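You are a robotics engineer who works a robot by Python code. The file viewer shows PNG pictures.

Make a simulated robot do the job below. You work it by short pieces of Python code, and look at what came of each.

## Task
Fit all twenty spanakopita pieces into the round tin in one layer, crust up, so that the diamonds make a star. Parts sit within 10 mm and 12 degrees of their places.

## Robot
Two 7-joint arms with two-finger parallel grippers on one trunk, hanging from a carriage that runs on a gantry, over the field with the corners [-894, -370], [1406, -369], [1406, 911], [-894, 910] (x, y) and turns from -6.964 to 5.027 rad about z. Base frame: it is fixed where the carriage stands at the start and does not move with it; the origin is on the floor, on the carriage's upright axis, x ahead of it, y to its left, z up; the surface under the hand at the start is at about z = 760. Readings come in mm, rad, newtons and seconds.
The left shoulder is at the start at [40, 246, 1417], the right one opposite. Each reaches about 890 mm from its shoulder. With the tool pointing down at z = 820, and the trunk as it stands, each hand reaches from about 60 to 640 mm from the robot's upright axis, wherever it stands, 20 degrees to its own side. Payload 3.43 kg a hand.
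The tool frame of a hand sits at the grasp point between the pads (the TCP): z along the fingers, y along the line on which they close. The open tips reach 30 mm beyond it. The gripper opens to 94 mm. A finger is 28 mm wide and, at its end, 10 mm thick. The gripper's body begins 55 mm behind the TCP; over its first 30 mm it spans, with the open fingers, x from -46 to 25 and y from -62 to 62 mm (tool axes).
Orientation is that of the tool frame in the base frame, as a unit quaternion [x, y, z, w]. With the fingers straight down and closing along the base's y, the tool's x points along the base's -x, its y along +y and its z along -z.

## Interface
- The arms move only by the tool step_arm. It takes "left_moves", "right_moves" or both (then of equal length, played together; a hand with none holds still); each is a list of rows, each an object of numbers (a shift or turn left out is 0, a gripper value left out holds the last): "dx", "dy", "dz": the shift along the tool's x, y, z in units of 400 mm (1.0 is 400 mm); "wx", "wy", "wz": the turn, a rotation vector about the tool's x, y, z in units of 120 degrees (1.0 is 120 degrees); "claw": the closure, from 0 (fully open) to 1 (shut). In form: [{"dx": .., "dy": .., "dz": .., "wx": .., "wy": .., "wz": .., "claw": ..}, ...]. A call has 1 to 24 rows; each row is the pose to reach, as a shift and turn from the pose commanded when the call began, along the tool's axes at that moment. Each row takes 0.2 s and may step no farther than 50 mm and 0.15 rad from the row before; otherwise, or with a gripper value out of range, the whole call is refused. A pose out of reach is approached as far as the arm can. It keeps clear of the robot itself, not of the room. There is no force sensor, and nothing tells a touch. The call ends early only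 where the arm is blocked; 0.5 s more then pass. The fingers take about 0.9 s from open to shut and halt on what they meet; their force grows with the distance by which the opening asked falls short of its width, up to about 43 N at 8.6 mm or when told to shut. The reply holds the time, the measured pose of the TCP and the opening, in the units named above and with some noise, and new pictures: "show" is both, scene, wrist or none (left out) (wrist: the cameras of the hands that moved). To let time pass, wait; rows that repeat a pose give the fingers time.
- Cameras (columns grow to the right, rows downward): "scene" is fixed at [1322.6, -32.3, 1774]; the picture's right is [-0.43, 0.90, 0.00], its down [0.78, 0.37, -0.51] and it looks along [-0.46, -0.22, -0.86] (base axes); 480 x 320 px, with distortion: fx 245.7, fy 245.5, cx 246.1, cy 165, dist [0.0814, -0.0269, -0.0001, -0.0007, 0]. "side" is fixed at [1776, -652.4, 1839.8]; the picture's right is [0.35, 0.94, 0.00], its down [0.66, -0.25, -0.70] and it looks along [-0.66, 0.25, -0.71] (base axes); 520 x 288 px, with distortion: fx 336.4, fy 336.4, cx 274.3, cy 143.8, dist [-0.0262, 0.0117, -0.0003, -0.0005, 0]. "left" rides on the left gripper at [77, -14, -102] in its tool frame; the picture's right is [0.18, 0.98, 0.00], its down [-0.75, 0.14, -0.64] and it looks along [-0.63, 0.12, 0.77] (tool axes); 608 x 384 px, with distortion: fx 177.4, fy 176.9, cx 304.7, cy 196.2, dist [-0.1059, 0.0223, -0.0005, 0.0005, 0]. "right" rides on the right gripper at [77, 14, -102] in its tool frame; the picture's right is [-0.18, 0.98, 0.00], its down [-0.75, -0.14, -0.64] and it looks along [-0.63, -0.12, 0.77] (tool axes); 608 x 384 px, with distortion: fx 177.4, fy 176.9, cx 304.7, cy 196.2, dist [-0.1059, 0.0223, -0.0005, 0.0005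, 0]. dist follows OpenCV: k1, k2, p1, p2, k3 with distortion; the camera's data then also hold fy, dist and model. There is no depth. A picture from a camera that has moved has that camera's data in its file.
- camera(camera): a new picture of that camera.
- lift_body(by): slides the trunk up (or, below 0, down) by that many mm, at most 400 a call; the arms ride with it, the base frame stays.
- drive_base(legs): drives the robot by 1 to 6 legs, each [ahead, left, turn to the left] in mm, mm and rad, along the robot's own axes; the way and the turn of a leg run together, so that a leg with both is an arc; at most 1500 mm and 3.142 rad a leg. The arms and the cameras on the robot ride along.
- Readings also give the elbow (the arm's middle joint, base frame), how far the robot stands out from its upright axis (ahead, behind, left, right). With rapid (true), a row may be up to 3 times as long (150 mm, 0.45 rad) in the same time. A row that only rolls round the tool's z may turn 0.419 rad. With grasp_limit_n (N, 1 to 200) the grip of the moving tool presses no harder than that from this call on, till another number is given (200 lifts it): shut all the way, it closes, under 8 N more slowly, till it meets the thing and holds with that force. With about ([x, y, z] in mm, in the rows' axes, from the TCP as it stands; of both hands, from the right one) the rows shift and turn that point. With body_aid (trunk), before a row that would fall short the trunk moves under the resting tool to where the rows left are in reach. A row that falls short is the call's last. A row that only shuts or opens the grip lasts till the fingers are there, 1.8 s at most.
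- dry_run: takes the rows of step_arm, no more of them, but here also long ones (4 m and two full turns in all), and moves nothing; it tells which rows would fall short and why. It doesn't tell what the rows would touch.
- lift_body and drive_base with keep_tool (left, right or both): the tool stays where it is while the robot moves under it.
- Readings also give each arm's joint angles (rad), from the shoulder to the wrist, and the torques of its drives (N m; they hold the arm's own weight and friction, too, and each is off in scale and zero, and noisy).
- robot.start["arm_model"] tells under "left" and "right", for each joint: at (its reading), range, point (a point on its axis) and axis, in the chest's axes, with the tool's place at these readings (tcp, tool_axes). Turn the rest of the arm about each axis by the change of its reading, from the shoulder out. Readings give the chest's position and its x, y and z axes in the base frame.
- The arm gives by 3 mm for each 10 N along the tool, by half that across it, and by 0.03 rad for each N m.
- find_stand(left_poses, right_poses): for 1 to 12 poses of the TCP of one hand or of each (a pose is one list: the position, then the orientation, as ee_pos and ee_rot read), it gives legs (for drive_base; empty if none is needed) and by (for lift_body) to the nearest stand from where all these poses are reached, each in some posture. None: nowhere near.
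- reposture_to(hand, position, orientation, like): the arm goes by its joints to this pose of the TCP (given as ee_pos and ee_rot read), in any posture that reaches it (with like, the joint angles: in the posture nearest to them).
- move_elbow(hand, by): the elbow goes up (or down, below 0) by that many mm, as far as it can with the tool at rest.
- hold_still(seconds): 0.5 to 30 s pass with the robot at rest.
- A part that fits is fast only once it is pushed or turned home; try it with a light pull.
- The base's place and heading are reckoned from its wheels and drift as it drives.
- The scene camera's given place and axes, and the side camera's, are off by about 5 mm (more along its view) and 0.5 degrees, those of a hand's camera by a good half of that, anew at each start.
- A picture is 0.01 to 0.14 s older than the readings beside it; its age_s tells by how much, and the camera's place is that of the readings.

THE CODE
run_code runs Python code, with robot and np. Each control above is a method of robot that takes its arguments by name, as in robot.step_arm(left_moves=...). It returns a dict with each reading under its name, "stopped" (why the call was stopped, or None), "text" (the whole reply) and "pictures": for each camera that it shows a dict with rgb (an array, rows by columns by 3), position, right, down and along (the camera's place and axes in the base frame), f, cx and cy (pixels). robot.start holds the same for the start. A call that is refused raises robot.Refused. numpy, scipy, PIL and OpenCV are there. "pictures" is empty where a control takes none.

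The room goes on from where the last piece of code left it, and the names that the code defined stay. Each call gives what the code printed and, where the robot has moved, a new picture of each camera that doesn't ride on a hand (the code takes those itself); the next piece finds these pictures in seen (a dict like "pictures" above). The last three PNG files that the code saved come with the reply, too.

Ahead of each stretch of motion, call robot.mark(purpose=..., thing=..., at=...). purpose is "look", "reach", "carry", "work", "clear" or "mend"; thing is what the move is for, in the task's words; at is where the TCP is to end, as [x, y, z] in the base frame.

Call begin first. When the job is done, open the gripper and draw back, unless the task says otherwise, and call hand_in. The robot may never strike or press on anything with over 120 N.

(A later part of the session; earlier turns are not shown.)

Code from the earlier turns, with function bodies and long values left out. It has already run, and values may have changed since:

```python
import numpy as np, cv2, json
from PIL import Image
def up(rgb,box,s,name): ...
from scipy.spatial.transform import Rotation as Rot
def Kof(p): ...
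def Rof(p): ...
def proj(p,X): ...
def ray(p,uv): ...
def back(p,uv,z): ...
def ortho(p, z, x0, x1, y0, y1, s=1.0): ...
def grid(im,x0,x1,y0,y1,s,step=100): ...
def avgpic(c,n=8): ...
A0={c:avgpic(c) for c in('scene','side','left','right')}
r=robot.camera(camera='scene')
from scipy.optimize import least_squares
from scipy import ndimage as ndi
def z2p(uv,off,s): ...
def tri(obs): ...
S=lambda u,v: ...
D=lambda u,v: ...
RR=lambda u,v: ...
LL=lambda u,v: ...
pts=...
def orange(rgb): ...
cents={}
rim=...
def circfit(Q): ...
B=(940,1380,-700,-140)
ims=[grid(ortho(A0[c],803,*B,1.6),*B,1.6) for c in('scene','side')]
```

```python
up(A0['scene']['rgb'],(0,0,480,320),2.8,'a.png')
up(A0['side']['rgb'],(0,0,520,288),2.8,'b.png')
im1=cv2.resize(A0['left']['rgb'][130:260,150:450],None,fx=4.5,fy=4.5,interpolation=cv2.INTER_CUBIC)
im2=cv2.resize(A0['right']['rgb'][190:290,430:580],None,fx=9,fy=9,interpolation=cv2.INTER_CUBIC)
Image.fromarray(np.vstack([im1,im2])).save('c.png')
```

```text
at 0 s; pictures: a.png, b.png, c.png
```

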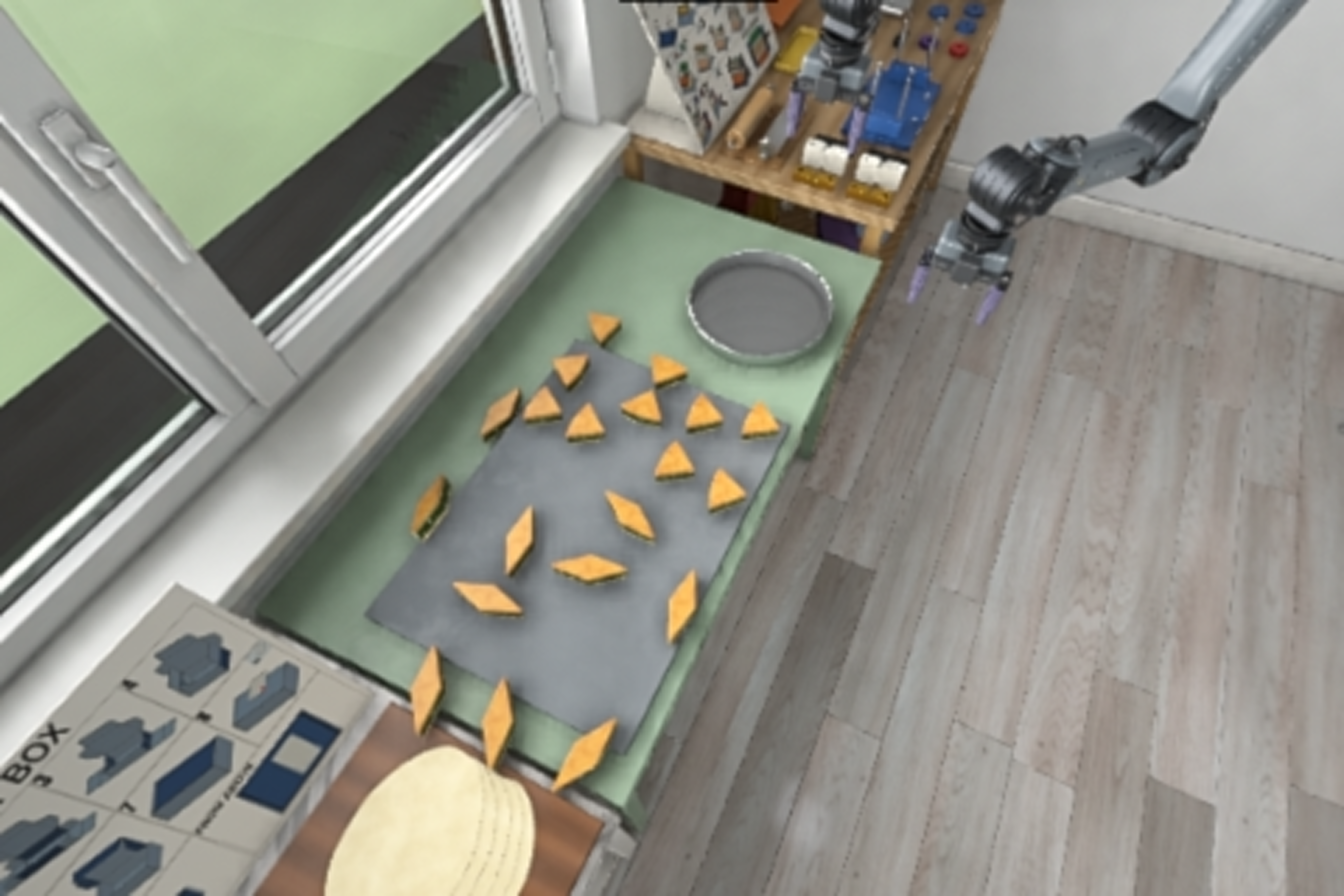

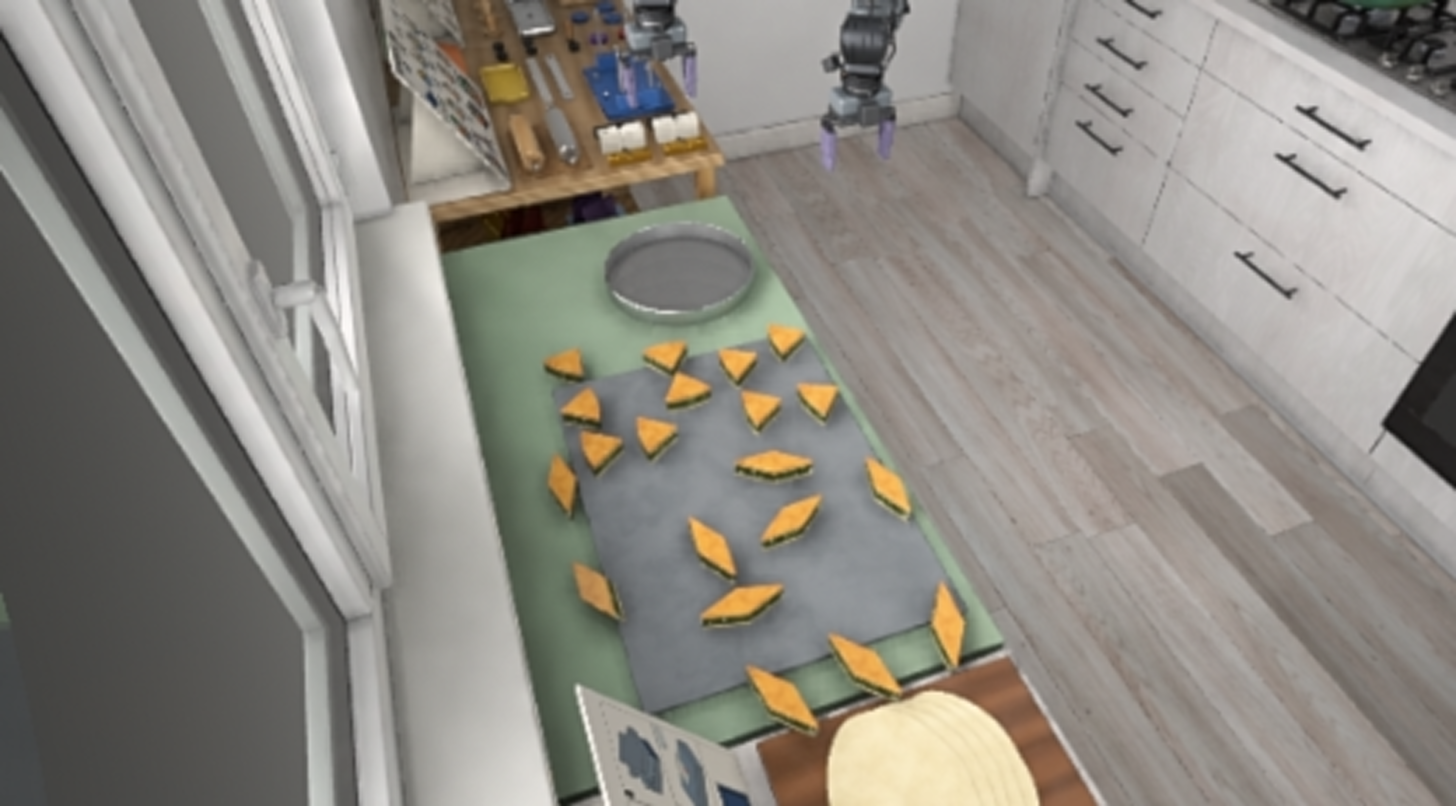

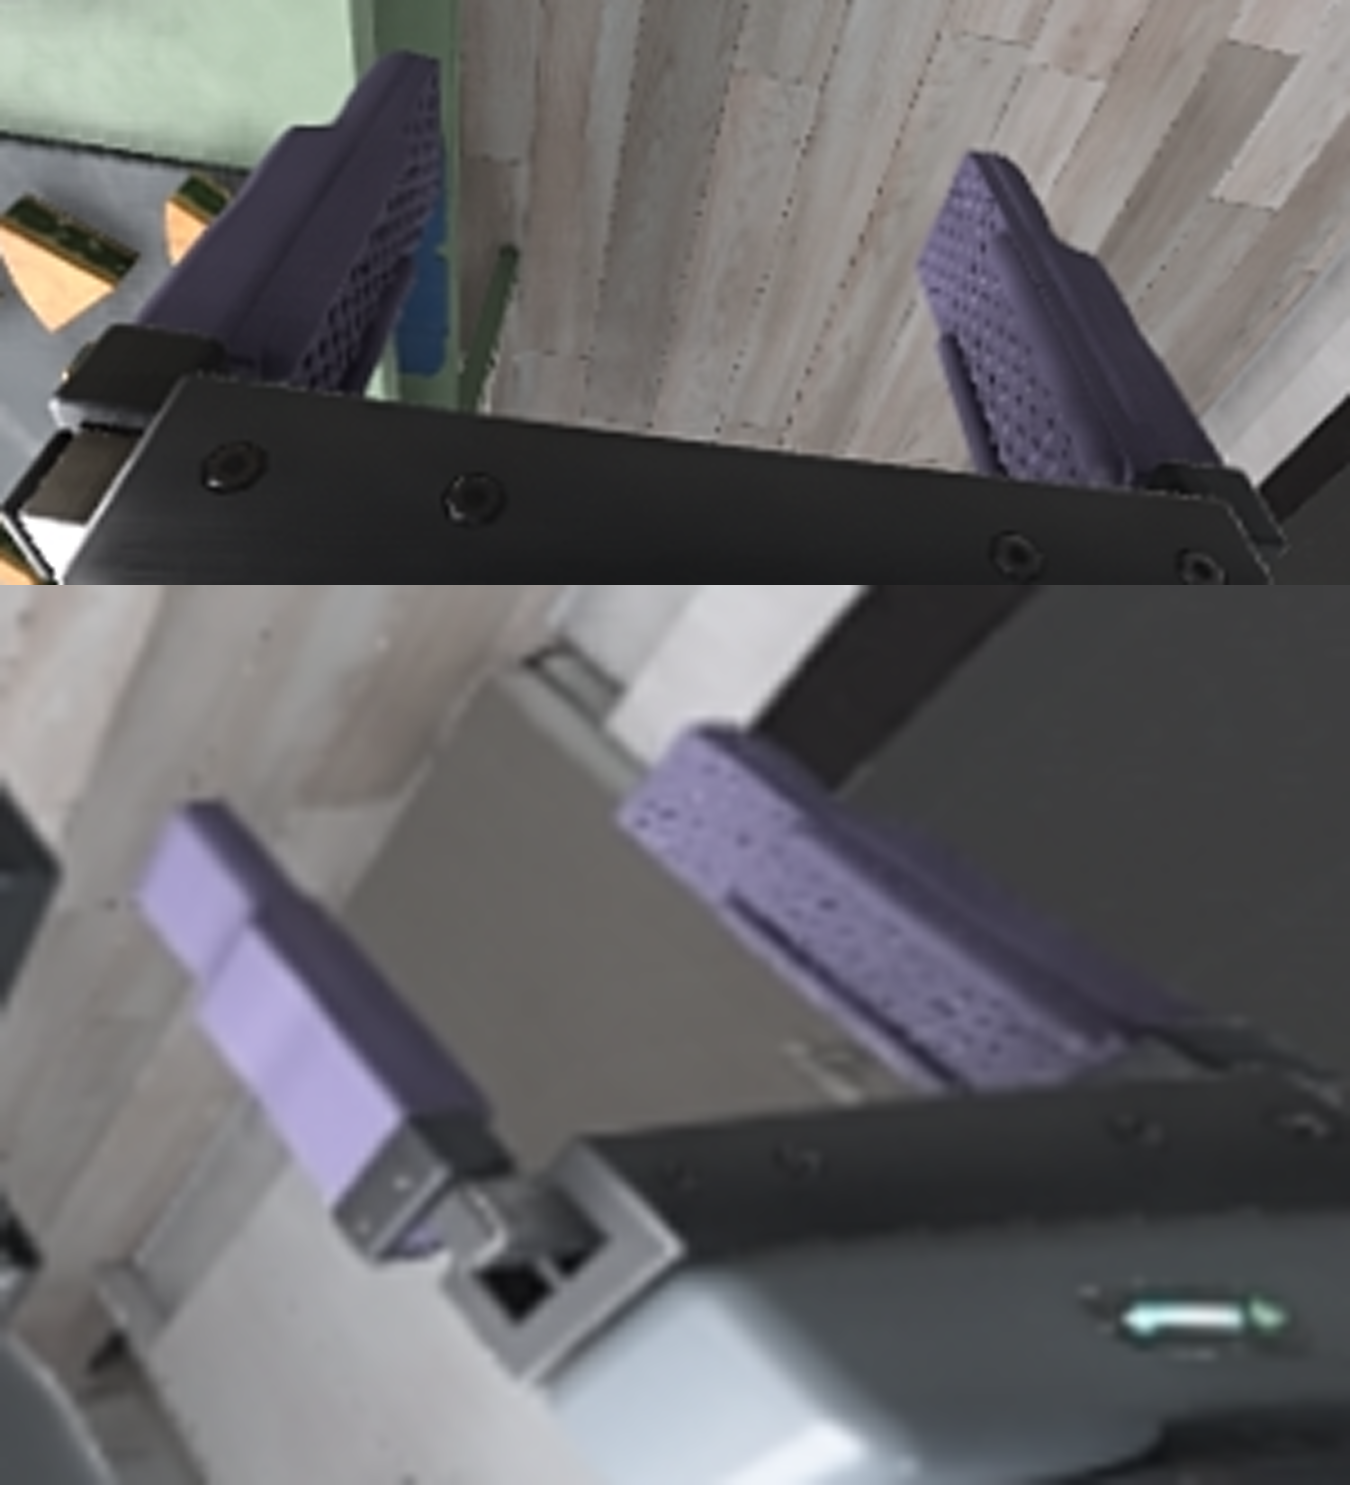

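```python
S2=lambda u,v:(A0['scene'],z2p((u,v),(0,0),2.8)); D2=lambda u,v:(A0['side'],z2p((u,v),(0,0),2.8))
for k,o in {'sign':[S2(176,583),D2(578,686)],'sillcorner':[S2(629,130),D2(428,203)],'bench':[S2(893,213),D2(722,155)],'handle':[S2(97,155),D2(318,292)],'handletip':[S2(186,256),D2(353,395)],'woodboard':[S2(601,822),D2(1008,657)],'woodboard2':[S2(390,705),D2(757,742)],'lefttip':[S2(912,300),D2(829,168)]}.items(): print(k,*tri(o))
def toolR(r,h): return Rot.from_quat(r[h+'_ee_rot']).as_matrix()
r0=robot.start
for h in('left','right'):
    p=A0[h];Rt=toolR(r0,h);t=np.array(r0[h+'_ee_pos'])
    print(h,Rt.T@(p['position']-t),Rof(p)@Rt)
p=A0['left'];Rt=toolR(r0,'left');t=np.array(r0['left_ee_pos'])
for q in[(14,-47,30),(-14,-47,30),(14,47,30),(-14,47,30)]:
    print(q,((proj(p,t+Rt@np.array(q))-[150,130]+0.5)*4.5-0.5).round())
import inspect
print([m for m in dir(robot) if not m.startswith('_')])
```

```text
sign [1305.10165565 -669.75287391 1026.76066453] [array([0. , 0.6]), array([-0.5, -0.5])]
sillcorner [ 160.93979345 -724.38844706  872.32160671] [array([0. , 0.5]), array([-0.3, -0.5])]
bench [ 151.24931126 -151.05049491  852.00213026] [array([-0.1,  1.3]), array([-0.6, -1.1])]
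handle [1021.85552563 -798.8727836  1328.11777339] [array([1. , 2.8]), array([-1.5, -2.4])]
handletip [1014.52907951 -808.26490805 1195.77379113] [array([0.6, 2. ]), array([-1.3, -1.8])]
woodboard [1313.22585922 -160.62624424  780.31488679] [array([0. , 0.4]), array([-0.3, -0.2])]
woodboard2 [1309.07005923 -492.12581193  779.90264091] [array([-0. , -0.3]), array([0.3, 0.2])]
lefttip [470.29896608 -52.79130144 972.35128641] [array([-0. , -0.7]), array([0.4, 0.5])]
left [  76.3  -13.8 -103.6] [[ 1.84196329e-01  9.82889452e-01 -1.96070459e-04]
 [-7.53558959e-01  1.41091050e-01 -6.42060910e-01]
 [-6.31047231e-01  1.18413013e-01  7.66653605e-01]]
right [ 78.0002744   15.3997256  -99.92560055] [[-0.18579738  0.9825873   0.00123967]
 [-0.75429215 -0.1418203  -0.6410385 ]
 [-0.62970048 -0.12003834  0.76750772]]
(14, -47, 30) [448.  53.]
(-14, -47, 30) [448. 186.]
(14, 47, 30) [953. 140.]
(-14, 47, 30) [903. 256.]
['Refused', 'start']
at 0 s; pictures: none, as the robot has not moved
```

```python
AM=robot.start['arm_model']
def rodr(a,t):
    a=np.asarray(a,float);a=a/np.linalg.norm(a);K=np.array([[0,-a[2],a[1]],[a[2],0,-a[0]],[-a[1],a[0],0]])
    return np.eye(3)+np.sin(t)*K+(1-np.cos(t))*K@K
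def fk(h,q):
    m=AM[h];R=np.eye(3);t=np.zeros(3);pts=[];axs=[]
    for i in range(7):
        p=np.array(m['point'][i]);pts.append(R@p+t);axs.append(R@np.array(m['axis'][i]))
        Ri=rodr(m['axis'][i],q[i]-m['at'][i]); t=R@(p-Ri@p)+t; R=R@Ri
    return R@np.array(m['tcp'])+t,R@np.array(m['tool_axes']).T,np.array(pts),np.array(axs)
rng_=np.array(AM['left']['range'])
def ik6(h,pos,q0,zdir=np.array([0,0,-1.])):
    mid=rng_[:6].mean(1);half=(rng_[:6,1]-rng_[:6,0])/2
    def f(q):
        p,R,_,_=fk(h,np.r_[q,0]); return np.r_[(p-pos)/2,(R[:,2]-zdir)*100,((q-mid)/half)**3*1.0]
    r=least_squares(f,np.clip(q0[:6],rng_[:6,0]+1e-3,rng_[:6,1]-1e-3),bounds=(rng_[:6,0],rng_[:6,1]),max_nfev=40)
    p,R,pts,_=fk(h,np.r_[r.x,0])
    return r.x,np.linalg.norm(p-pos),np.min(np.minimum(r.x-rng_[:6,0],rng_[:6,1]-r.x)),pts
tg=[(300,-317,820),(403,-420,820),(403,-215,820),(340,-400,880),(1275,-450,815),(1262,-218,870),(1044,-624,800),(838,-626,800),(586,-565,810),(817,-211,820),(667,-211,820),(1020,-189,820)]
import time
t0=time.time()
for hd in(-90,-120,-150):
  for sx,sy in((800,-60),(800,-130)):
    for cz in(1220,1290):
        Rz=rodr([0,0,1],np.radians(hd));c=np.array([sx,sy,cz])-Rz@np.array([40,246,0])
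        out=[ik6('left',Rz.T@(np.array(t)-c),np.array(AM['left']['at'])) for t in tg]
        print(hd,sx,sy,cz,c.round(),'err',round(max(o[1] for o in out),1),[round(float(o[2]),2) for o in out])
print(time.time()-t0)
```

```text
-90 800 -60 1220 [ 554.  -20. 1220.] err 14.2 [0.0, 0.09, 0.01, 0.0, 0.33, 0.0, 0.38, 0.24, 0.17, 0.0, 0.05, 0.0]
-90 800 -60 1290 [ 554.  -20. 1290.] err 10.8 [0.0, 0.08, 0.2, 0.0, 0.55, 0.12, 0.51, 0.51, 0.23, 0.15, 0.23, 0.18]
-90 800 -130 1220 [ 554.  -90. 1220.] err 36.6 [0.0, 0.06, 0.0, 0.0, 0.21, 0.0, 0.21, 0.12, 0.08, 0.0, 0.0, 0.0]
-90 800 -130 1290 [ 554.  -90. 1290.] err 0.9 [0.0, 0.17, 0.19, 0.02, 0.45, 0.1, 0.43, 0.31, 0.27, 0.06, 0.14, 0.2]
-120 800 -60 1220 [ 607.   98. 1220.] err 7.9 [0.14, 0.12, 0.0, 0.04, 0.37, 0.0, 0.39, 0.24, 0.18, 0.0, 0.05, 0.0]
-120 800 -60 1290 [ 607.   98. 1290.] err 0.1 [0.12, 0.27, 0.19, 0.19, 0.58, 0.12, 0.55, 0.5, 0.37, 0.15, 0.23, 0.15]
-120 800 -130 1220 [ 607.   28. 1220.] err 36.6 [0.12, 0.06, 0.0, 0.0, 0.21, 0.0, 0.21, 0.13, 0.08, 0.0, 0.0, 0.11]
-120 800 -130 1290 [ 607.   28. 1290.] err 0.0 [0.13, 0.25, 0.19, 0.14, 0.46, 0.1, 0.43, 0.31, 0.27, 0.07, 0.15, 0.0]
-150 800 -60 1220 [ 712.  173. 1220.] err 7.9 [0.17, 0.13, 0.0, 0.05, 0.36, 0.11, 0.44, 0.24, 0.18, 0.0, 0.05, 0.18]
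-150 800 -60 1290 [ 712.  173. 1290.] err 0.0 [0.37, 0.32, 0.19, 0.22, 0.53, 0.28, 0.58, 0.5, 0.38, 0.16, 0.24, 0.34]
-150 800 -130 1220 [ 712.  103. 1220.] err 36.7 [0.12, 0.07, 0.0, 0.0, 0.2, 0.04, 0.21, 0.13, 0.09, 0.0, 0.0, 0.12]
-150 800 -130 1290 [ 712.  103. 1290.] err 0.1 [0.31, 0.25, 0.18, 0.15, 0.45, 0.21, 0.43, 0.31, 0.27, 0.0, 0.15, 0.29]
16.186481475830078
at 0 s; pictures: none, as the robot has not moved
```

```python
for hd in(-120,-140):
  for sx,sy in((810,-60),(830,-110),(830,-40)):
    for cz in(1330,1370,1417):
        Rz=rodr([0,0,1],np.radians(hd));c=np.array([sx,sy,cz])-Rz@np.array([40,246,0])
        out=[ik6('left',Rz.T@(np.array(t)-c),np.array(AM['left']['at'])) for t in tg]
        print(hd,sx,sy,cz,c.round(),'err',round(max(o[1] for o in out),1),[round(float(o[2]),2) for o in out])
```

```text
-120 810 -60 1330 [ 617.   98. 1330.] err 0.0 [0.15, 0.32, 0.31, 0.19, 0.53, 0.21, 0.36, 0.64, 0.58, 0.28, 0.36, 0.09]
-120 810 -60 1370 [ 617.   98. 1370.] err 10.0 [0.13, 0.36, 0.32, 0.22, 0.15, 0.32, 0.15, 0.62, 0.49, 0.04, 0.48, 0.06]
-120 810 -60 1417 [ 617.   98. 1417.] err 27.5 [0.02, 0.33, 0.37, 0.23, 0.14, 0.49, 0.14, 0.15, 0.46, 0.47, 0.52, 0.13]
-120 830 -110 1330 [ 637.   48. 1330.] err 0.0 [0.1, 0.26, 0.31, 0.14, 0.59, 0.18, 0.64, 0.49, 0.47, 0.21, 0.33, 0.0]
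-120 830 -110 1370 [ 637.   48. 1370.] err 0.2 [0.08, 0.33, 0.3, 0.19, 0.65, 0.28, 0.65, 0.54, 0.54, 0.09, 0.45, 0.0]
-120 830 -110 1417 [ 637.   48. 1417.] err 1.5 [0.0, 0.32, 0.33, 0.2, 0.44, 0.44, 0.27, 0.68, 0.47, 0.34, 0.58, 0.2]
-120 830 -40 1330 [ 637.  118. 1330.] err 3.5 [0.09, 0.32, 0.28, 0.19, 0.54, 0.2, 0.15, 0.61, 0.58, 0.31, 0.34, 0.12]
-120 830 -40 1370 [ 637.  118. 1370.] err 16.1 [0.02, 0.31, 0.28, 0.19, 0.16, 0.31, 0.15, 0.37, 0.49, 0.17, 0.46, 0.06]
-120 830 -40 1417 [ 637.  118. 1417.] err 33.8 [0.0, 0.19, 0.31, 0.11, 0.14, 0.47, 0.14, 0.15, 0.15, 0.26, 0.53, 0.09]
-140 810 -60 1330 [ 683.  154. 1330.] err 0.1 [0.38, 0.48, 0.31, 0.39, 0.53, 0.2, 0.36, 0.64, 0.53, 0.12, 0.36, 0.01]
-140 810 -60 1370 [ 683.  154. 1370.] err 10.0 [0.37, 0.53, 0.36, 0.47, 0.15, 0.32, 0.15, 0.58, 0.63, 0.0, 0.4, 0.04]
-140 810 -60 1417 [ 683.  154. 1417.] err 27.5 [0.25, 0.54, 0.42, 0.47, 0.14, 0.49, 0.14, 0.15, 0.48, 0.15, 0.38, 0.2]
-140 830 -110 1330 [ 703.  104. 1330.] err 0.1 [0.31, 0.41, 0.31, 0.32, 0.57, 0.52, 0.64, 0.5, 0.44, 0.0, 0.33, 0.34]
-140 830 -110 1370 [ 703.  104. 1370.] err 0.1 [0.31, 0.45, 0.34, 0.36, 0.68, 0.57, 0.64, 0.67, 0.61, 0.0, 0.45, 0.46]
-140 830 -110 1417 [ 703.  104. 1417.] err 0.1 [0.2, 0.48, 0.39, 0.41, 0.43, 0.58, 0.27, 0.72, 0.66, 0.29, 0.62, 0.61]
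-140 830 -40 1330 [ 703.  174. 1330.] err 3.5 [0.35, 0.55, 0.33, 0.43, 0.54, 0.19, 0.15, 0.6, 0.58, 0.22, 0.34, 0.02]
-140 830 -40 1370 [ 703.  174. 1370.] err 16.1 [0.27, 0.51, 0.36, 0.45, 0.16, 0.3, 0.14, 0.37, 0.52, 0.01, 0.42, 0.03]
-140 830 -40 1417 [ 703.  174. 1417.] err 33.8 [0.15, 0.26, 0.45, 0.32, 0.14, 0.47, 0.14, 0.15, 0.15, 0.32, 0.33, 0.19]
at 0 s; pictures: none, as the robot has not moved
```

```python
for i in range(5):
    r=robot.camera(camera='left');p=r['pictures']['left'];print(p['position'],p['right'],p['along'],p['age_s'])
print(r.keys())
print(back(A0['side'],z2p([(1150,250),(1035,195),(1380,455)],(0,0),2.8),0))
th=np.radians(-140);d=np.array([705,114.])
V=np.array([[np.sin(th),-(1-np.cos(th))],[1-np.cos(th),np.sin(th)]])/th
leg=np.linalg.solve(V,d);print(leg)
for s in np.linspace(0.001,1,8):
    t=th*s;Vs=np.array([[np.sin(t),-(1-np.cos(t))],[1-np.cos(t),np.sin(t)]])/t
    c=Vs@leg*s;R2=rodr([0,0,1],t)[:2,:2]
    print(c.round(),'L',(c+R2@[463,2]).round(),'R',(c+R2@[268,-287]).round(),'Relbow',(c+R2@[180,-555]).round())
```

```text
[ 386.6  -11.7 1106.8] [-1.842e-01  9.829e-01  2.000e-04] [ 0.631   0.1184 -0.7666] 0.123
[ 386.6  -11.7 1106.8] [-1.842e-01  9.829e-01  2.000e-04] [ 0.631   0.1184 -0.7666] 0.123
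[ 386.6  -11.7 1106.8] [-1.842e-01  9.829e-01  2.000e-04] [ 0.631   0.1184 -0.7666] 0.123
[ 386.6  -11.7 1106.8] [-1.842e-01  9.829e-01  2.000e-04] [ 0.631   0.1184 -0.7666] 0.123
[ 386.6  -11.7 1106.8] [-1.842e-01  9.829e-01  2.000e-04] [ 0.631   0.1184 -0.7666] 0.123
dict_keys(['stopped', 'text', 'taken', 'pictures'])
[[-167.80781126 1417.38148895    0.        ]
 [-584.88433134 1235.36695458    0.        ]
 [ 805.12050695 1429.79198947    0.        ]]
[174.21756272 912.01276802]
[0. 1.] L [463.   2.] R [ 267. -287.] Relbow [ 179. -555.]
[ 47. 124.] L [483. -33.] R [ 200. -238.] Relbow [  25. -459.]
[134. 224.] L [489. -73.] R [ 154. -169.] Relbow [ -86. -317.]
[249. 288.] L [ 482. -113.] R [134. -88.] Relbow [-142. -145.]
[379. 309.] L [ 461. -147.] R [143.  -5.] Relbow [-137.   36.]
[509. 284.] L [ 430. -172.] R [179.  70.] Relbow [-69. 203.]
[622. 216.] L [ 392. -186.] R [239. 128.] Relbow [ 51. 338.]
[705. 114.] L [ 352. -185.] R [315. 162.] Relbow [210. 423.]
at 0 s; pictures: none, as the robot has not moved
```

```python
robot.mark(purpose='reach',thing='spanakopita diamond',at=[352,-185,936])
r=robot.drive_base(legs=[[float(leg[0]),float(leg[1]),float(th)]]);print(r['text'])
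LOG=[]
def snap(r,tag,p=None):
    if p is None: p=robot.camera(camera='left')['pictures']['left']
    e=dict(tag=tag,p=p,pos=np.array(r['left_ee_pos']),R=toolR(r,'left'),w=r['left_width'],q=r['left_joint angles'],chest=r['chest position']);LOG.append(e)
    print(tag,'cam in tool',(e['R'].T@(p['position']-e['pos'])).round(2)); return e
e0=snap(r,'drive')
r=robot.lift_body(by=-67);print(r['text'])
e1=snap(r,'lift')
Image.fromarray(cv2.resize(e1['p']['rgb'],None,fx=2.2,fy=2.2,interpolation=cv2.INTER_CUBIC)).save('a.png')
```

```text
t: 6.9
left_ee_pos: [355.2, -187.3, 1004.3]
left_ee_rot: [0.937, 0.35, 0.0, 0.0]
left_width: 93.7
left_joint angles: [0.312, -0.117, -0.592, 1.576, 0.241, -1.909, 0.37]
left_joint torques: [14.47, -7.3, 0.31, 8.74, 0.02, -0.1, -0.05]
left_elbow: [700.8, -132.4, 1106.2]
right_ee_pos: [314.8, 159.0, 1080.4]
right_ee_rot: [0.937, 0.349, 0.0, 0.0]
right_width: 94.3
right_joint angles: [1.344, 1.223, -1.639, 2.496, -1.461, -0.271, 2.831]
right_joint torques: [10.69, 2.77, 5.85, 1.72, 0.03, 0.14, -0.08]
right_elbow: [206.3, 420.3, 1382.7]
trunk travel left (down, up): [-570.0, 211.0]
robot x, y, heading: [703.6, 114.5, -2.429]
stands out: [513.0, 94.0, 310.0, 619.0]
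chest position: [704.0, 117.1, 1417.2]
chest axes: [[-0.7559, -0.6546, -0.0001], [0.6546, -0.7559, -0.0003], [0.0001, -0.0003, 1.0]]
cut short: leg 1
drive cam in tool [  78.33  -14.1  -102.5 ]
t: 8.3
left_ee_pos: [355.5, -187.3, 937.4]
left_ee_rot: [0.937, 0.35, 0.0, 0.0]
left_width: 93.7
left_joint angles: [0.312, -0.117, -0.592, 1.578, 0.237, -1.911, 0.372]
left_joint torques: [14.26, -7.4, 0.51, 8.63, -0.01, -0.06, -0.1]
left_elbow: [701.5, -136.0, 1038.9]
right_ee_pos: [314.7, 157.3, 1012.6]
right_ee_rot: [0.938, 0.348, -0.001, 0.0]
right_width: 94.3
right_joint angles: [1.349, 1.223, -1.642, 2.496, -1.461, -0.271, 2.833]
right_joint torques: [10.12, 2.22, 5.49, 1.65, 0.04, 0.02, -0.06]
right_elbow: [203.2, 418.5, 1314.6]
trunk travel left (down, up): [-503.0, 278.0]
robot x, y, heading: [703.8, 114.4, -2.429]
stands out: [513.0, 94.0, 310.0, 618.0]
chest position: [703.7, 118.2, 1350.6]
chest axes: [[-0.756, -0.6546, 0.0001], [0.6546, -0.756, -0.0001], [0.0002, 0.0, 1.0]]
lift cam in tool [  76.18  -14.38 -102.9 ]
at 8 s; pictures: scene, side, a.png
```

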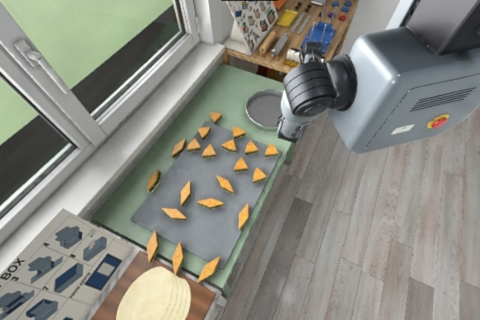

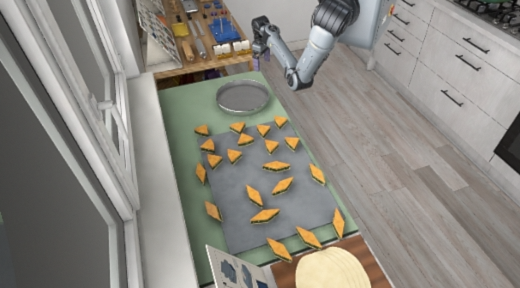

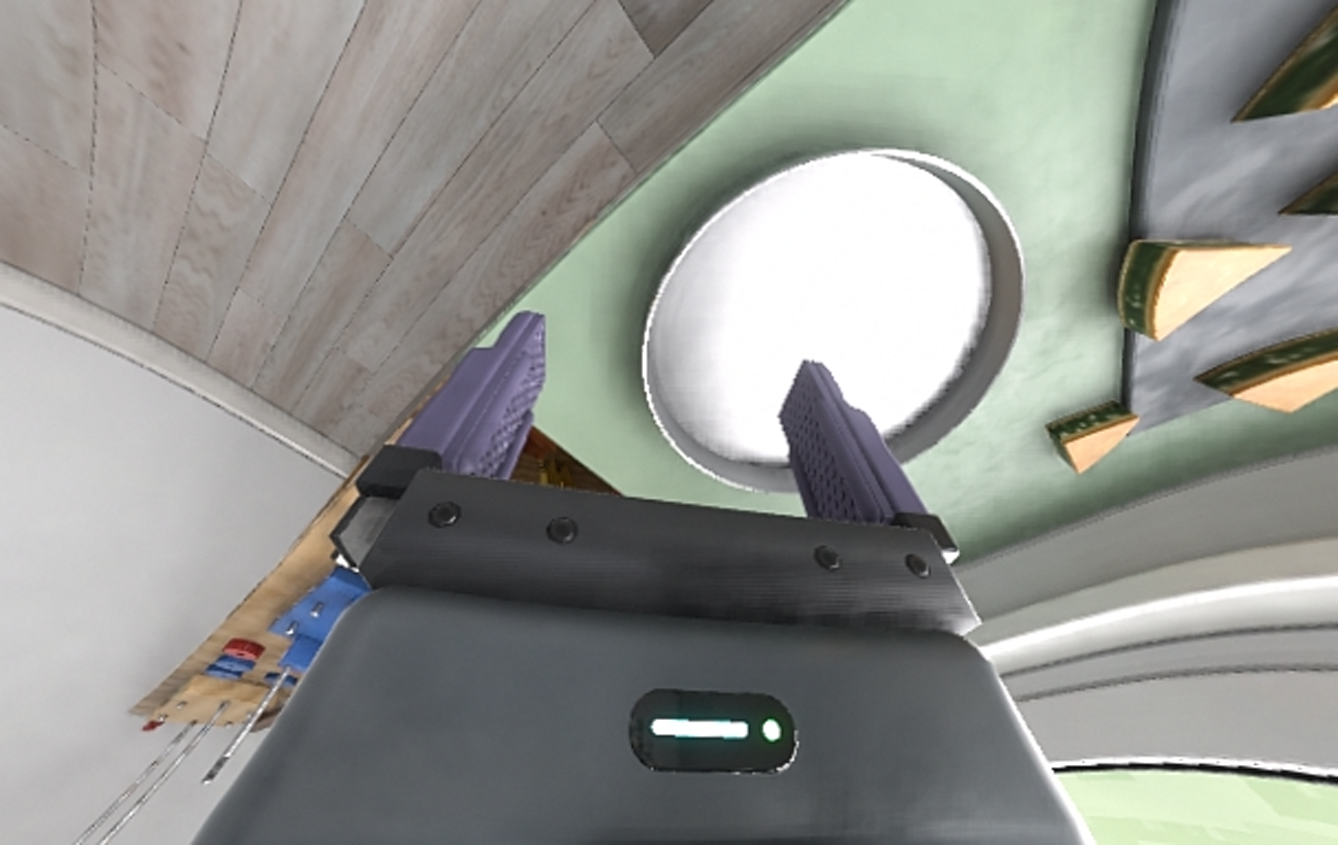

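```python
for z in (785,792,800):
    print(z,circfit(back(e1['p'],z2p([(880,151),(800,158),(720,207),(665,282),(644,360),(660,430),(710,477),(765,491),(950,435),(1005,358),(1024,275),(1005,205),(950,163)],(0,0),2.2),z)))
rad=np.radians;deg=np.degrees
def Rdown(psi):
    c,s=np.cos(psi),np.sin(psi); return np.array([[c,s,0],[s,-c,0],[0,0,-1.]])
def yawof(R): return np.arctan2(R[1,0],R[0,0])
def wrap(a): return (a+np.pi)%(2*np.pi)-np.pi
def dirv(a): return np.array([np.cos(a),np.sin(a),0.])
ST={'pos':e1['pos'].copy(),'R':e1['R'].copy(),'psi':yawof(e1['R']),'claw':0.0,'r':r}
def claw_of(w): return float(np.clip(1-w/94.,0,1))
def smooth(x): x=np.clip(x,0,1); return x*x*(3-2*x)
def fillet(W,rads):
    # polyline with rounded corners -> dense points
    W=[np.array(w,float) for w in W];out=[W[0]]
    for i in range(1,len(W)-1):
        a,b,c=W[i-1],W[i],W[i+1];r1,r2=rads[i-1]
        la,lc=np.linalg.norm(a-b),np.linalg.norm(c-b)
        p0=b+(a-b)/la*min(r1,la*(1 if i==1 else .5));p2=b+(c-b)/lc*min(r2,lc*(1 if i==len(W)-2 else .5))
        for t in np.linspace(0,1,30): out.append((1-t)**2*p0+2*t*(1-t)*b+t*t*p2)
    out.append(W[-1]);out=np.array(out)
    s=np.r_[0,np.cumsum(np.linalg.norm(np.diff(out,axis=0),axis=1))]
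    ss=np.linspace(0,s[-1],800);return np.stack([np.interp(ss,s,out[:,k]) for k in range(3)],1),ss
def plan(W,psi1,rads=(),tilt1=None,w1=None,rot_span=(0,0),claw_span=(0.15,0.7),vmax=47,wmax=0.14,ease0=(0.35,0.7),ease1=(0.3,0.65)):
    """from the present pose through W to yaw psi1 (unwrapped); returns list of (pos,R,claw)"""
    Pp,ss=fillet([ST['pos']]+list(W),rads);L=max(ss[-1],1e-6)
    u=np.clip((ss-rot_span[0])/max(L-rot_span[0]-rot_span[1],1e-6),0,1); u=0.7*u+0.3*smooth(u)
    psi0=ST['psi'];tv0=Rot.from_matrix(ST['R']@Rdown(psi0).T).as_rotvec();tv1=np.zeros(3) if tilt1 is None else np.array(tilt1)
    ang=np.hypot(psi1-psi0,np.linalg.norm(tv1-tv0))
    cost=np.r_[0,np.cumsum(np.maximum(np.diff(ss)/vmax,np.diff(u)*ang/wmax)+1e-9)]
    n=0
    while sum(ease0)+sum(ease1)+n<cost[-1]: n+=1
    st=np.array(list(ease0)+[1.]*n+list(ease1)[::-1]);cs=np.cumsum(st)/st.sum()*cost[-1]
    out=[]
    for c in cs:
        p=np.array([np.interp(c,cost,Pp[:,k]) for k in range(3)]);uu=np.interp(c,cost,u);f=np.interp(c,cost,ss)/L
        R=Rot.from_rotvec(tv0+(tv1-tv0)*uu).as_matrix()@Rdown(psi0+(psi1-psi0)*uu)
        cl=None if w1 is None else ST['claw']+(claw_of(w1)-ST['claw'])*float(smooth((f-claw_span[0])/(claw_span[1]-claw_span[0])))
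        out.append((p,R,cl))
    return out
def rows_of(poses,p0,R0):
    rows=[];prev=np.zeros(3)
    for p,R,cl in poses:
        d=R0.T@(p-p0)/400;w=Rot.from_matrix(R0.T@R).as_rotvec();n=np.linalg.norm(w)
        if n>1e-6:
            alt=w-w/n*2*np.pi
            if np.linalg.norm(alt-prev)<np.linalg.norm(w-prev): w=alt
        prev=w;w=w/rad(120)
        row=dict(dx=d[0],dy=d[1],dz=d[2],wx=w[0],wy=w[1],wz=w[2])
        if cl is not None: row['claw']=cl
        rows.append({k:round(float(v),5) for k,v in row.items()})
    return rows
def dry(poses):
    idx=np.unique(np.linspace(0,len(poses)-1,min(24,len(poses))).round().astype(int))
    return robot.dry_run(left_moves=rows_of([poses[i] for i in idx],ST['pos'],ST['R']))
def upd(r):
    ST['r']=r;ST['pos']=np.array(r['left_ee_pos']);ST['R']=toolR(r,'left');ST['psi']+=wrap(yawof(ST['R'])-ST['psi'])
def run(poses,**kw):
    p0,R0=ST['pos'],ST['R'];n=len(poses);k=int(np.ceil(n/24));parts=np.array_split(np.arange(n),k)
    for j,idx in enumerate(parts):
        ps=[poses[i] for i in idx]
        r=robot.step_arm(left_moves=rows_of(ps,p0,R0),show='wrist' if j==k-1 else 'none',**kw)
        for _,R,cl in ps:
            ST['psi']+=wrap(yawof(R)-ST['psi'])
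            if cl is not None: ST['claw']=cl
        upd(r);p0,R0=ps[-1][0],ps[-1][1]
        if r['stopped'] or np.linalg.norm(ST['pos']-p0)>8: print('!!',r['text']);raise RuntimeError('stopped')
    print('t',r['t'],'rows',n,'pos',ST['pos'],'err',(ST['pos']-p0).round(1),'rot err',deg(Rot.from_matrix(ST['R']@R0.T).as_rotvec()).round(2),'w',r['left_width'],'q',r['left_joint angles'])
    return r
def big(rgb,name,s=2.2): Image.fromarray(cv2.resize(rgb,None,fx=s,fy=s,interpolation=cv2.INTER_CUBIC)).save(name)
PC={'D1':(1023,-189,800,9),'D2':(1257,-217,800,-17),'D3':(1029,-340,800,112),'D4':(1270,-341,800,25.3),'D5':(1034,-460,800,15.3),'D6':(1132,-450,800,92.7),'D7':(1275,-452,800,27.5),'D8':(1044,-624,796,18),'D9':(924,-328,800,69),'D10':(838,-626,788,0),
'T1':(667,-212,800,91),'T2':(817,-212,800,102),'T3':(695,-306,800,95),'T4':(805,-307,800,88),'T5':(635,-408,800,-3),'T6':(728,-403,800,181),'T7':(803,-477,800,87),'T8':(803,-562,800,90),'T9':(709,-562,800,-92),'T10':(586,-565,788,130)}
psi=rad(87);tgt=np.array([924,-328,865.])+11*dirv(psi)
ps=plan([[620,-330,930],tgt+[0,0,35],tgt],psi,rads=[(150,150),(120,35)],w1=62)
print(len(ps));print(dry(ps)['text'])
```

```text
785 (array([ 405.6, -320.6,  143.9]), np.float64(1.7))
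792 (array([ 405.6, -315.3,  139.9]), np.float64(1.7))
800 (array([ 405.5, -309.2,  135.4]), np.float64(1.6))
16
left hand would fall short: row 8, 9, 10, 11, 12, 13, 14, 15, 16 (row 8: the arm would meet the robot's body; short by 41.0 mm and 0.07 rad; another posture of the arm reaches the last pose; with body_aid the robot looks for a place from which the rows are in reach)
at 8 s; pictures: scene, side
```

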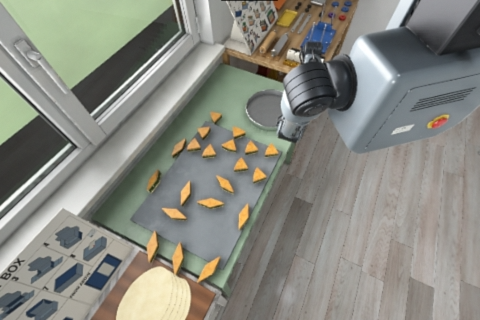

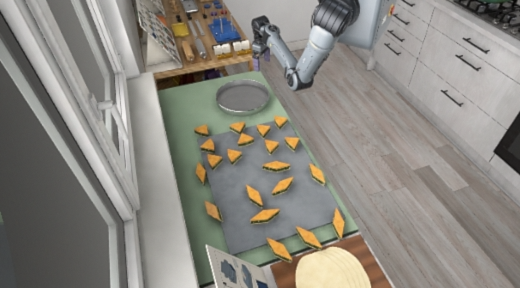

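```python
for via in([620,-330,930],[650,-400,930],[700,-450,900],[700,-520,900]):
  for ps_ in(87,-93+0,41):
    psi=rad(ps_);tgt=np.array([924,-328,865.])+11*dirv(psi)
    ps=plan([via,tgt+[0,0,35],tgt],psi,rads=[(200,200),(120,35)],w1=62)
    d=dry(ps);t=d['text']
    print(via,ps_,len(ps),t[:210])
print(d.keys())
```

```text
[620, -330, 930] 87 16 left hand would fall short: row 8, 9, 10, 11, 12, 13, 14, 15, 16 (row 8: the arm would meet the robot's body; short by 38.0 mm and 0.052 rad; another posture of the arm reaches the last pose; with body_aid the 
[620, -330, 930] -93 19 left hand would fall short: row 2, 3, 4, 5, 6, 7, 8, 9, 10, 11, 12, 13, 14, 15, 16, 17, 18, 19 (row 2: the arm would meet the robot's body; short by 9.0 mm and 0.035 rad; another posture of the arm reaches the 
[620, -330, 930] 41 16 left hand would fall short: row 3, 4, 5, 6, 7, 8, 9, 10, 11, 12, 13, 14, 15, 16 (row 3: the arm would meet the robot's body; short by 22.0 mm and 0.0 rad; another posture of the arm reaches the last pose; with 
[650, -400, 930] 87 16 left hand would fall short: row 7, 8, 9, 10, 11, 12, 13, 14, 15, 16 (row 7: the arm would meet the robot's body; short by 45.0 mm and 0.07 rad; another posture of the arm reaches the last pose; with body_aid th
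[650, -400, 930] -93 19 left hand would fall short: row 2, 3, 4, 5, 6, 7, 8, 9, 10, 11, 12, 13, 14, 15, 16, 17, 18, 19 (row 2: the arm would meet the robot's body; short by 11.0 mm and 0.035 rad; another posture of the arm reaches the
[650, -400, 930] 41 16 left hand would fall short: row 3, 4, 5, 6, 7, 8, 9, 10, 11, 12, 13, 14, 15, 16 (row 3: the arm would meet the robot's body; short by 23.0 mm and 0.0 rad; another posture of the arm reaches the last pose; with 
[700, -450, 900] 87 17 left hand would fall short: row 8, 9, 10, 11, 12, 13, 14, 15, 16, 17 (row 8: the arm would meet the robot's body; short by 39.0 mm and 0.052 rad; another posture of the arm reaches the last pose; with body_aid 
[700, -450, 900] -93 19 left hand would fall short: row 2, 3, 4, 5, 6, 7, 8, 9, 10, 11, 12, 13, 14, 15, 16, 17, 18, 19 (row 2: the arm would meet the robot's body; short by 22.0 mm and 0.052 rad; another posture of the arm reaches the
[700, -450, 900] 41 17 left hand would fall short: row 3, 5, 6, 7, 8, 9, 10, 11, 12, 13, 14, 15, 16, 17 (row 3: the arm would meet the robot's body; short by 10.0 mm and 0.0 rad; another posture of the arm reaches the last pose; with
[700, -520, 900] 87 18 left hand would fall short: row 8, 9, 10, 11, 12, 13, 14, 15, 16, 17, 18 (row 8: the arm would meet the robot's body; short by 46.0 mm and 0.052 rad; another posture of the arm reaches the last pose; with body_
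[700, -520, 900] -93 20 left hand would fall short: row 2, 3, 4, 5, 6, 7, 8, 9, 10, 11, 12, 13, 14, 15, 16, 17, 18, 19, 20 (row 2: the arm would meet the robot's body; short by 20.0 mm and 0.052 rad; another posture of the arm reaches
[700, -520, 900] 41 18 left hand would fall short: row 3, 5, 6, 7, 8, 9, 10, 11, 12, 13, 14, 15, 16, 17, 18 (row 3: the arm would meet the robot's body; short by 9.0 mm and 0.0 rad; another posture of the arm reaches the last pose; w
dict_keys(['stopped', 'text', 'left hand would fall short', 'pictures'])
at 8 s; pictures: scene, side
```

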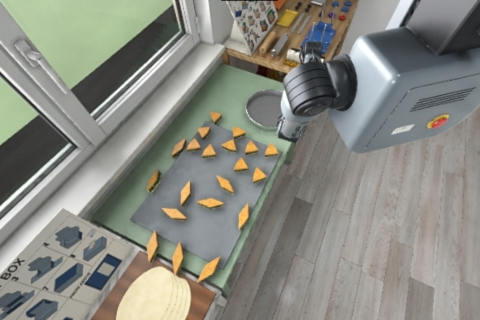

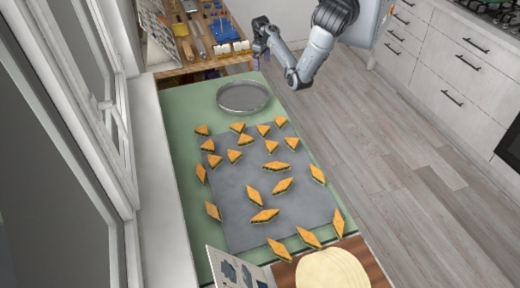

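```python
def dryposes(lst):
    ps=[(np.array(p,float),Rdown(rad(a)),None) for p,a in lst]
    d=robot.dry_run(left_moves=rows_of(ps,ST['pos'],ST['R']));return d['text']
print(dryposes([((400,-317,900),50),((400,-317,830),50)]+[((400,-317,830),a) for a in range(40,-161,-20)]))
print(dryposes([((400,-317,900),50),((400,-317,830),50)]+[((400,-317,830),a) for a in range(60,221,20)]))
print(dryposes([((400,-317,900),50),((400,-317,870),50)]+[((400,-317,870),a) for a in range(40,-161,-20)]))
for psv in (110,130,150,170,200):
    psi=rad(psv);tgt=np.array([924,-328,865.])
    ps=plan([[620,-330,900],tgt+[0,0,25],tgt],psi,rads=[(200,200),(120,25)],w1=62)
    print(psv,dry(ps)['text'][:200])
```

```text
every row is in reach
every row is in reach
every row is in reach
110 left hand would fall short: row 12, 13, 14, 15 (row 12: the arm would meet the robot's body; short by 22.0 mm and 0.035 rad; another posture of the arm reaches the last pose; with body_aid the robot l
130 every row is in reach
150 every row is in reach
170 every row is in reach
200 every row is in reach
at 8 s; pictures: scene, side
```

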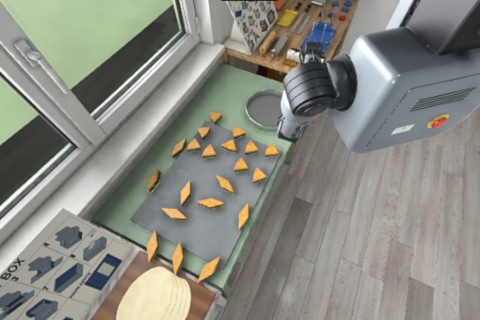

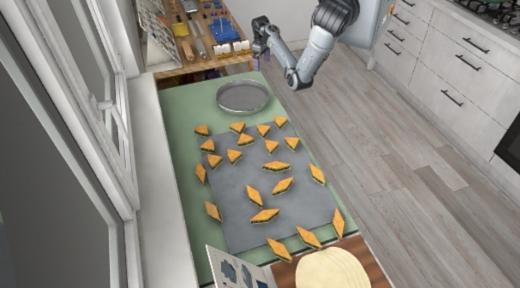

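```python
psi=rad(130);tgt=np.array([1029,-340,862.])
ps=plan([[640,-330,905],tgt+[0,0,28],tgt],psi,rads=[(200,200),(120,28)],w1=62)
t=dry(ps)['text'];print(len(ps),t)
if t.startswith('every'):
    robot.mark(purpose='reach',thing='spanakopita diamond',at=[1029,-340,816])
    r=run(ps);e=snap(r,'hD3',r['pictures']['left']);big(e['p']['rgb'],'a.png')
    p2=robot.camera(camera='left')['pictures']['left'];print(p2['position'],e['p']['position'],p2['age_s'],e['p']['age_s'],np.abs(p2['rgb'].astype(int)-e['p']['rgb']).mean());print(r['text'])
```

```text
18 left hand would fall short: row 13, 14, 15, 16, 17, 18 (row 13: the arm would meet the robot's body; short by 17.0 mm and 0.035 rad; another posture of the arm reaches the last pose; with body_aid the robot looks for a place from which the rows are in reach)
at 8 s; pictures: scene, side
```

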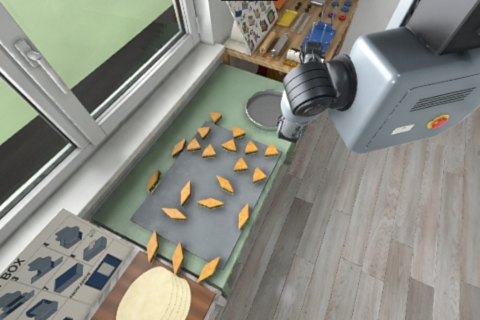

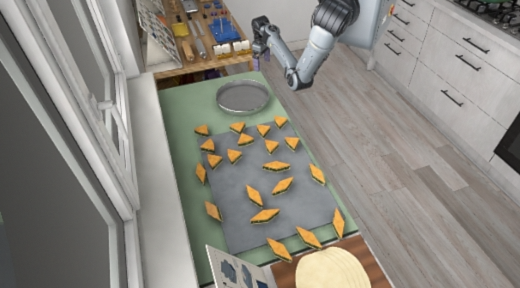

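```python
def test_pick(name,psv,zh=62,zg=16):
    x,y,z,_=PC[name];tgt=np.array([x,y,z+zh]);psi=rad(psv)
    via=[640,(y-300)/2 if y<-300 else -330,890]
    W=[via,tgt*[1,1,0]+[0,0,885],tgt,[x,y,z+zg]] if x>750 else [tgt*[1,1,0]+[0,0,885],tgt,[x,y,z+zg]]
    ps=plan(W,psi,rads=[(200,200),(100,22),(1,1)] if x>750 else [(100,22),(1,1)],rot_span=(0,60))
    t=dry(ps)['text'];return 'ok' if t.startswith('every') else t[t.find('('):][:48]+'/%d'%min(24,len(ps))
for n in PC:
    if n[0]=='D':
        th_=PC[n][3]
        for s in(18,-18):
            for k in(0,180,360):
                v=th_+s+k
                if 70<v<300: print(n,s,v,test_pick(n,v))
```

```text
D1 18 207 (row 20: the arm would meet the robot's body; sh/24
D1 -18 171 (row 17: the arm would meet the robot's body; sh/21
D2 18 181 (row 15: the arm would meet the robot's body; sh/24
D2 -18 145 (row 14: the arm would meet the robot's body; sh/24
D3 18 130 (row 13: the arm would meet the robot's body; sh/19
D3 -18 94 (row 10: the arm would meet the robot's body; sh/19
D3 -18 274 ok
D4 18 223.3 ok
D4 -18 187.3 (row 16: the arm would meet the robot's body; sh/24
D5 18 213.3 ok
D5 -18 177.3 ok
D6 18 110.7 (row 9: the arm would meet the robot's body; sho/22
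D6 18 290.7 ok
D6 -18 74.7 (row 6: the arm would meet the robot's body; sho/22
D6 -18 254.7 ok
D7 18 225.5 ok
D7 -18 189.5 ok
D8 18 216 ok
D8 -18 180 ok
D9 18 87 (row 10: the arm would meet the robot's body; sh/16
D9 18 267 ok
D9 -18 231 ok
D10 18 198 ok
D10 -18 162 ok
at 8 s; pictures: scene, side
```

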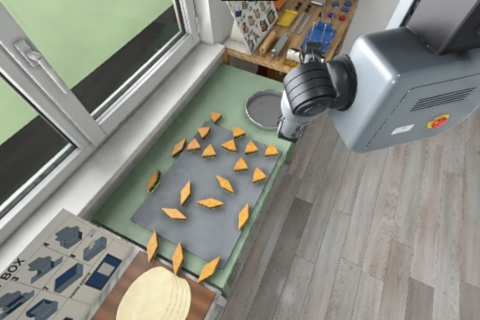

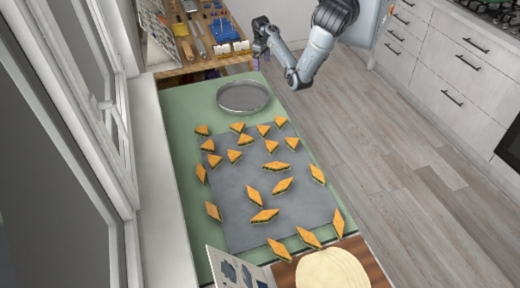

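```python
psi=rad(177.3);tgt=np.array([1034,-460,862.])
ps=plan([[640,-365,895],tgt*[1,1,0]+[0,0,885],tgt],psi,rads=[(200,200),(100,22)],rot_span=(0,60),w1=62)
t=dry(ps)['text'];print(len(ps),t)
if t.startswith('every'):
    robot.mark(purpose='reach',thing='spanakopita diamond',at=[1034,-460,816])
    r=run(ps);e=snap(r,'hD5',r['pictures']['left']);big(e['p']['rgb'],'a.png')
    p2=robot.camera(camera='left')['pictures']['left'];print(p2['position'],e['p']['position'],p2['age_s'],e['p']['age_s'],np.abs(p2['rgb'].astype(int)-e['p']['rgb']).mean());print(r['text'])
```

```text
21 every row is in reach
t 12.9 rows 21 pos [1032.6 -463.   861. ] err [-1.4 -3.  -1. ] rot err [-0.12 -0.11 -0.28] w 62.1 q [-0.113, 0.188, 1.054, 1.606, 0.939, -1.808, 0.398]
hD5 cam in tool [  76.27  -14.09 -101.53]
[ 955.5 -472.9  962.4] [ 955.5 -472.9  962.4] 0.115 0.115 3.201587342379386
t: 12.9
left_ee_pos: [1032.6, -463.0, 861.0]
left_ee_rot: [0.026, 1.0, -0.001, 0.001]
left_width: 62.1
left_joint angles: [-0.113, 0.188, 1.054, 1.606, 0.939, -1.808, 0.398]
left_joint torques: [1.93, 11.84, 1.35, 8.43, 0.09, -0.06, -0.02]
left_elbow: [909.6, -151.9, 1023.4]
right_ee_pos: [314.9, 157.4, 1012.2]
right_ee_rot: [0.937, 0.349, -0.001, 0.0]
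right_width: 94.3
right_joint angles: [1.346, 1.223, -1.642, 2.494, -1.457, -0.272, 2.829]
right_joint torques: [10.48, 2.12, 5.99, 1.79, -0.07, 0.12, -0.04]
right_elbow: [203.2, 418.5, 1314.6]
left joints allow a turn about the tool's z of: [0.524, -2.793]
trunk travel left (down, up): [-503.0, 278.0]
robot x, y, heading: [703.8, 114.4, -2.429]
stands out: [347.0, 94.0, 705.0, 618.0]
chest position: [703.8, 115.6, 1351.1]
chest axes: [[-0.756, -0.6546, 0.0001], [0.6546, -0.756, 0.0], [0.0001, 0.0001, 1.0]]
at 13 s; pictures: scene, side, a.png
```

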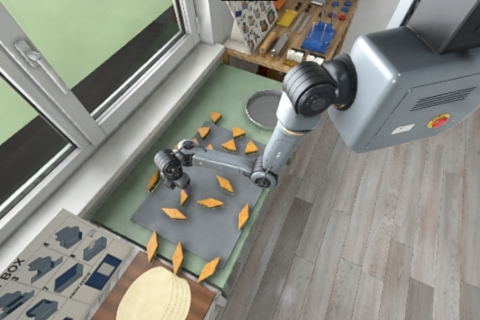

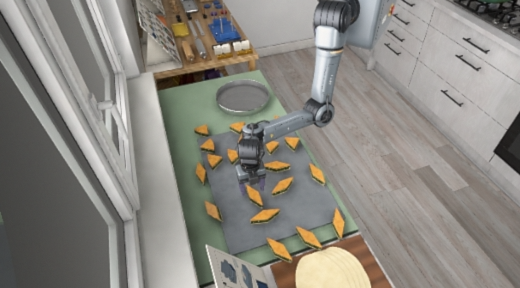

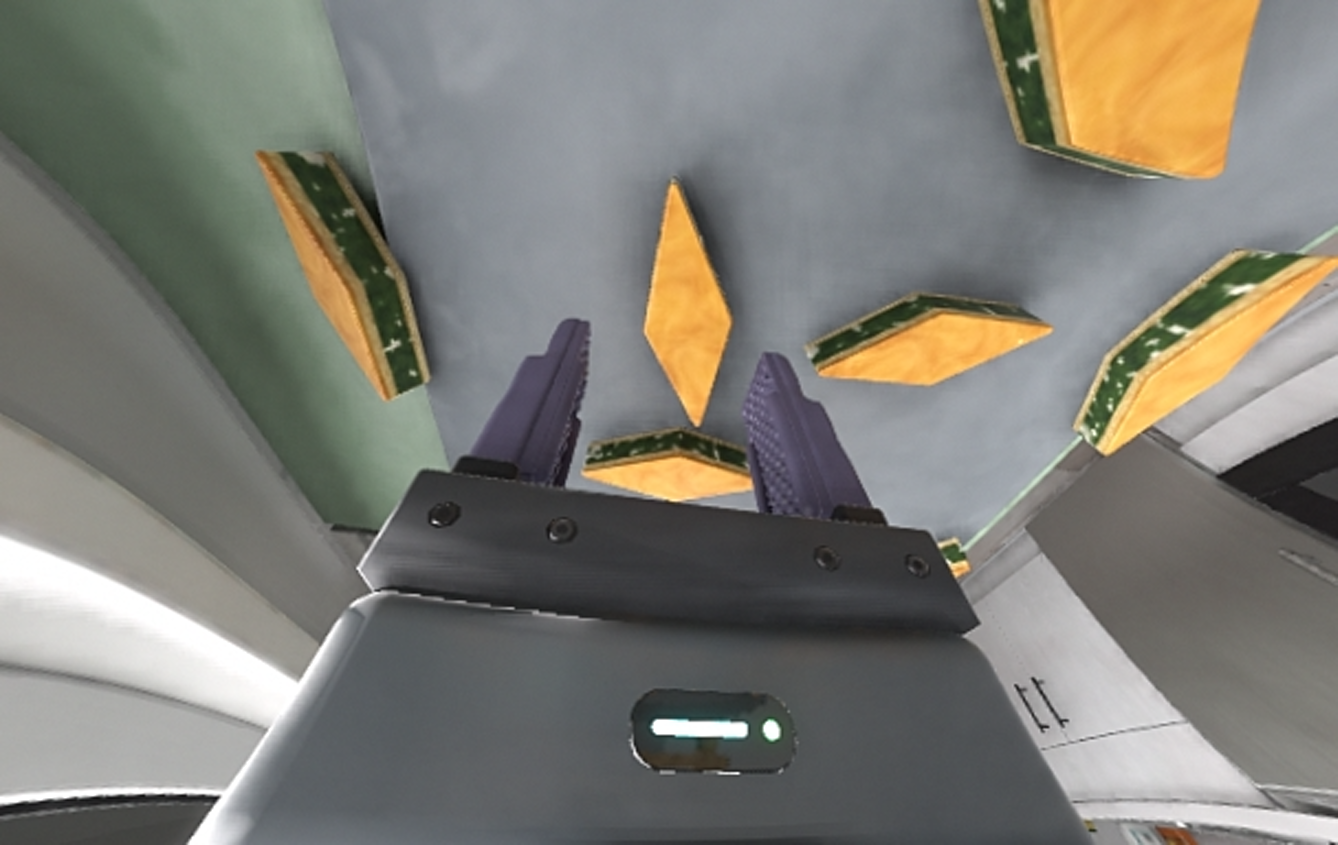

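```python
def avgleft(n=6):
    ps=[robot.camera(camera='left')['pictures']['left'] for i in range(n)]
    p=dict(ps[0]);p['rgb']=np.mean([q['rgb'].astype(float) for q in ps],0).round().astype(np.uint8);return p
e['p']=avgleft(8)
for q in LOG: print(q['tag'],q['p']['position'],q['pos'])
up(e['p']['rgb'],(230,70,390,240),7,'a.png')
up(e['p']['rgb'],(355,0,608,220),5,'b.png')
up(e['p']['rgb'],(100,55,220,195),8,'c.png')
```

```text
drive [ 405.1 -125.3 1106.8] [ 355.2 -187.3 1004.3]
lift [ 403.6 -126.5 1040.3] [ 355.5 -187.3  937.4]
hD5 [ 955.5 -472.9  962.4] [1032.6 -463.   861. ]
at 13 s; pictures: a.png, b.png, c.png
```

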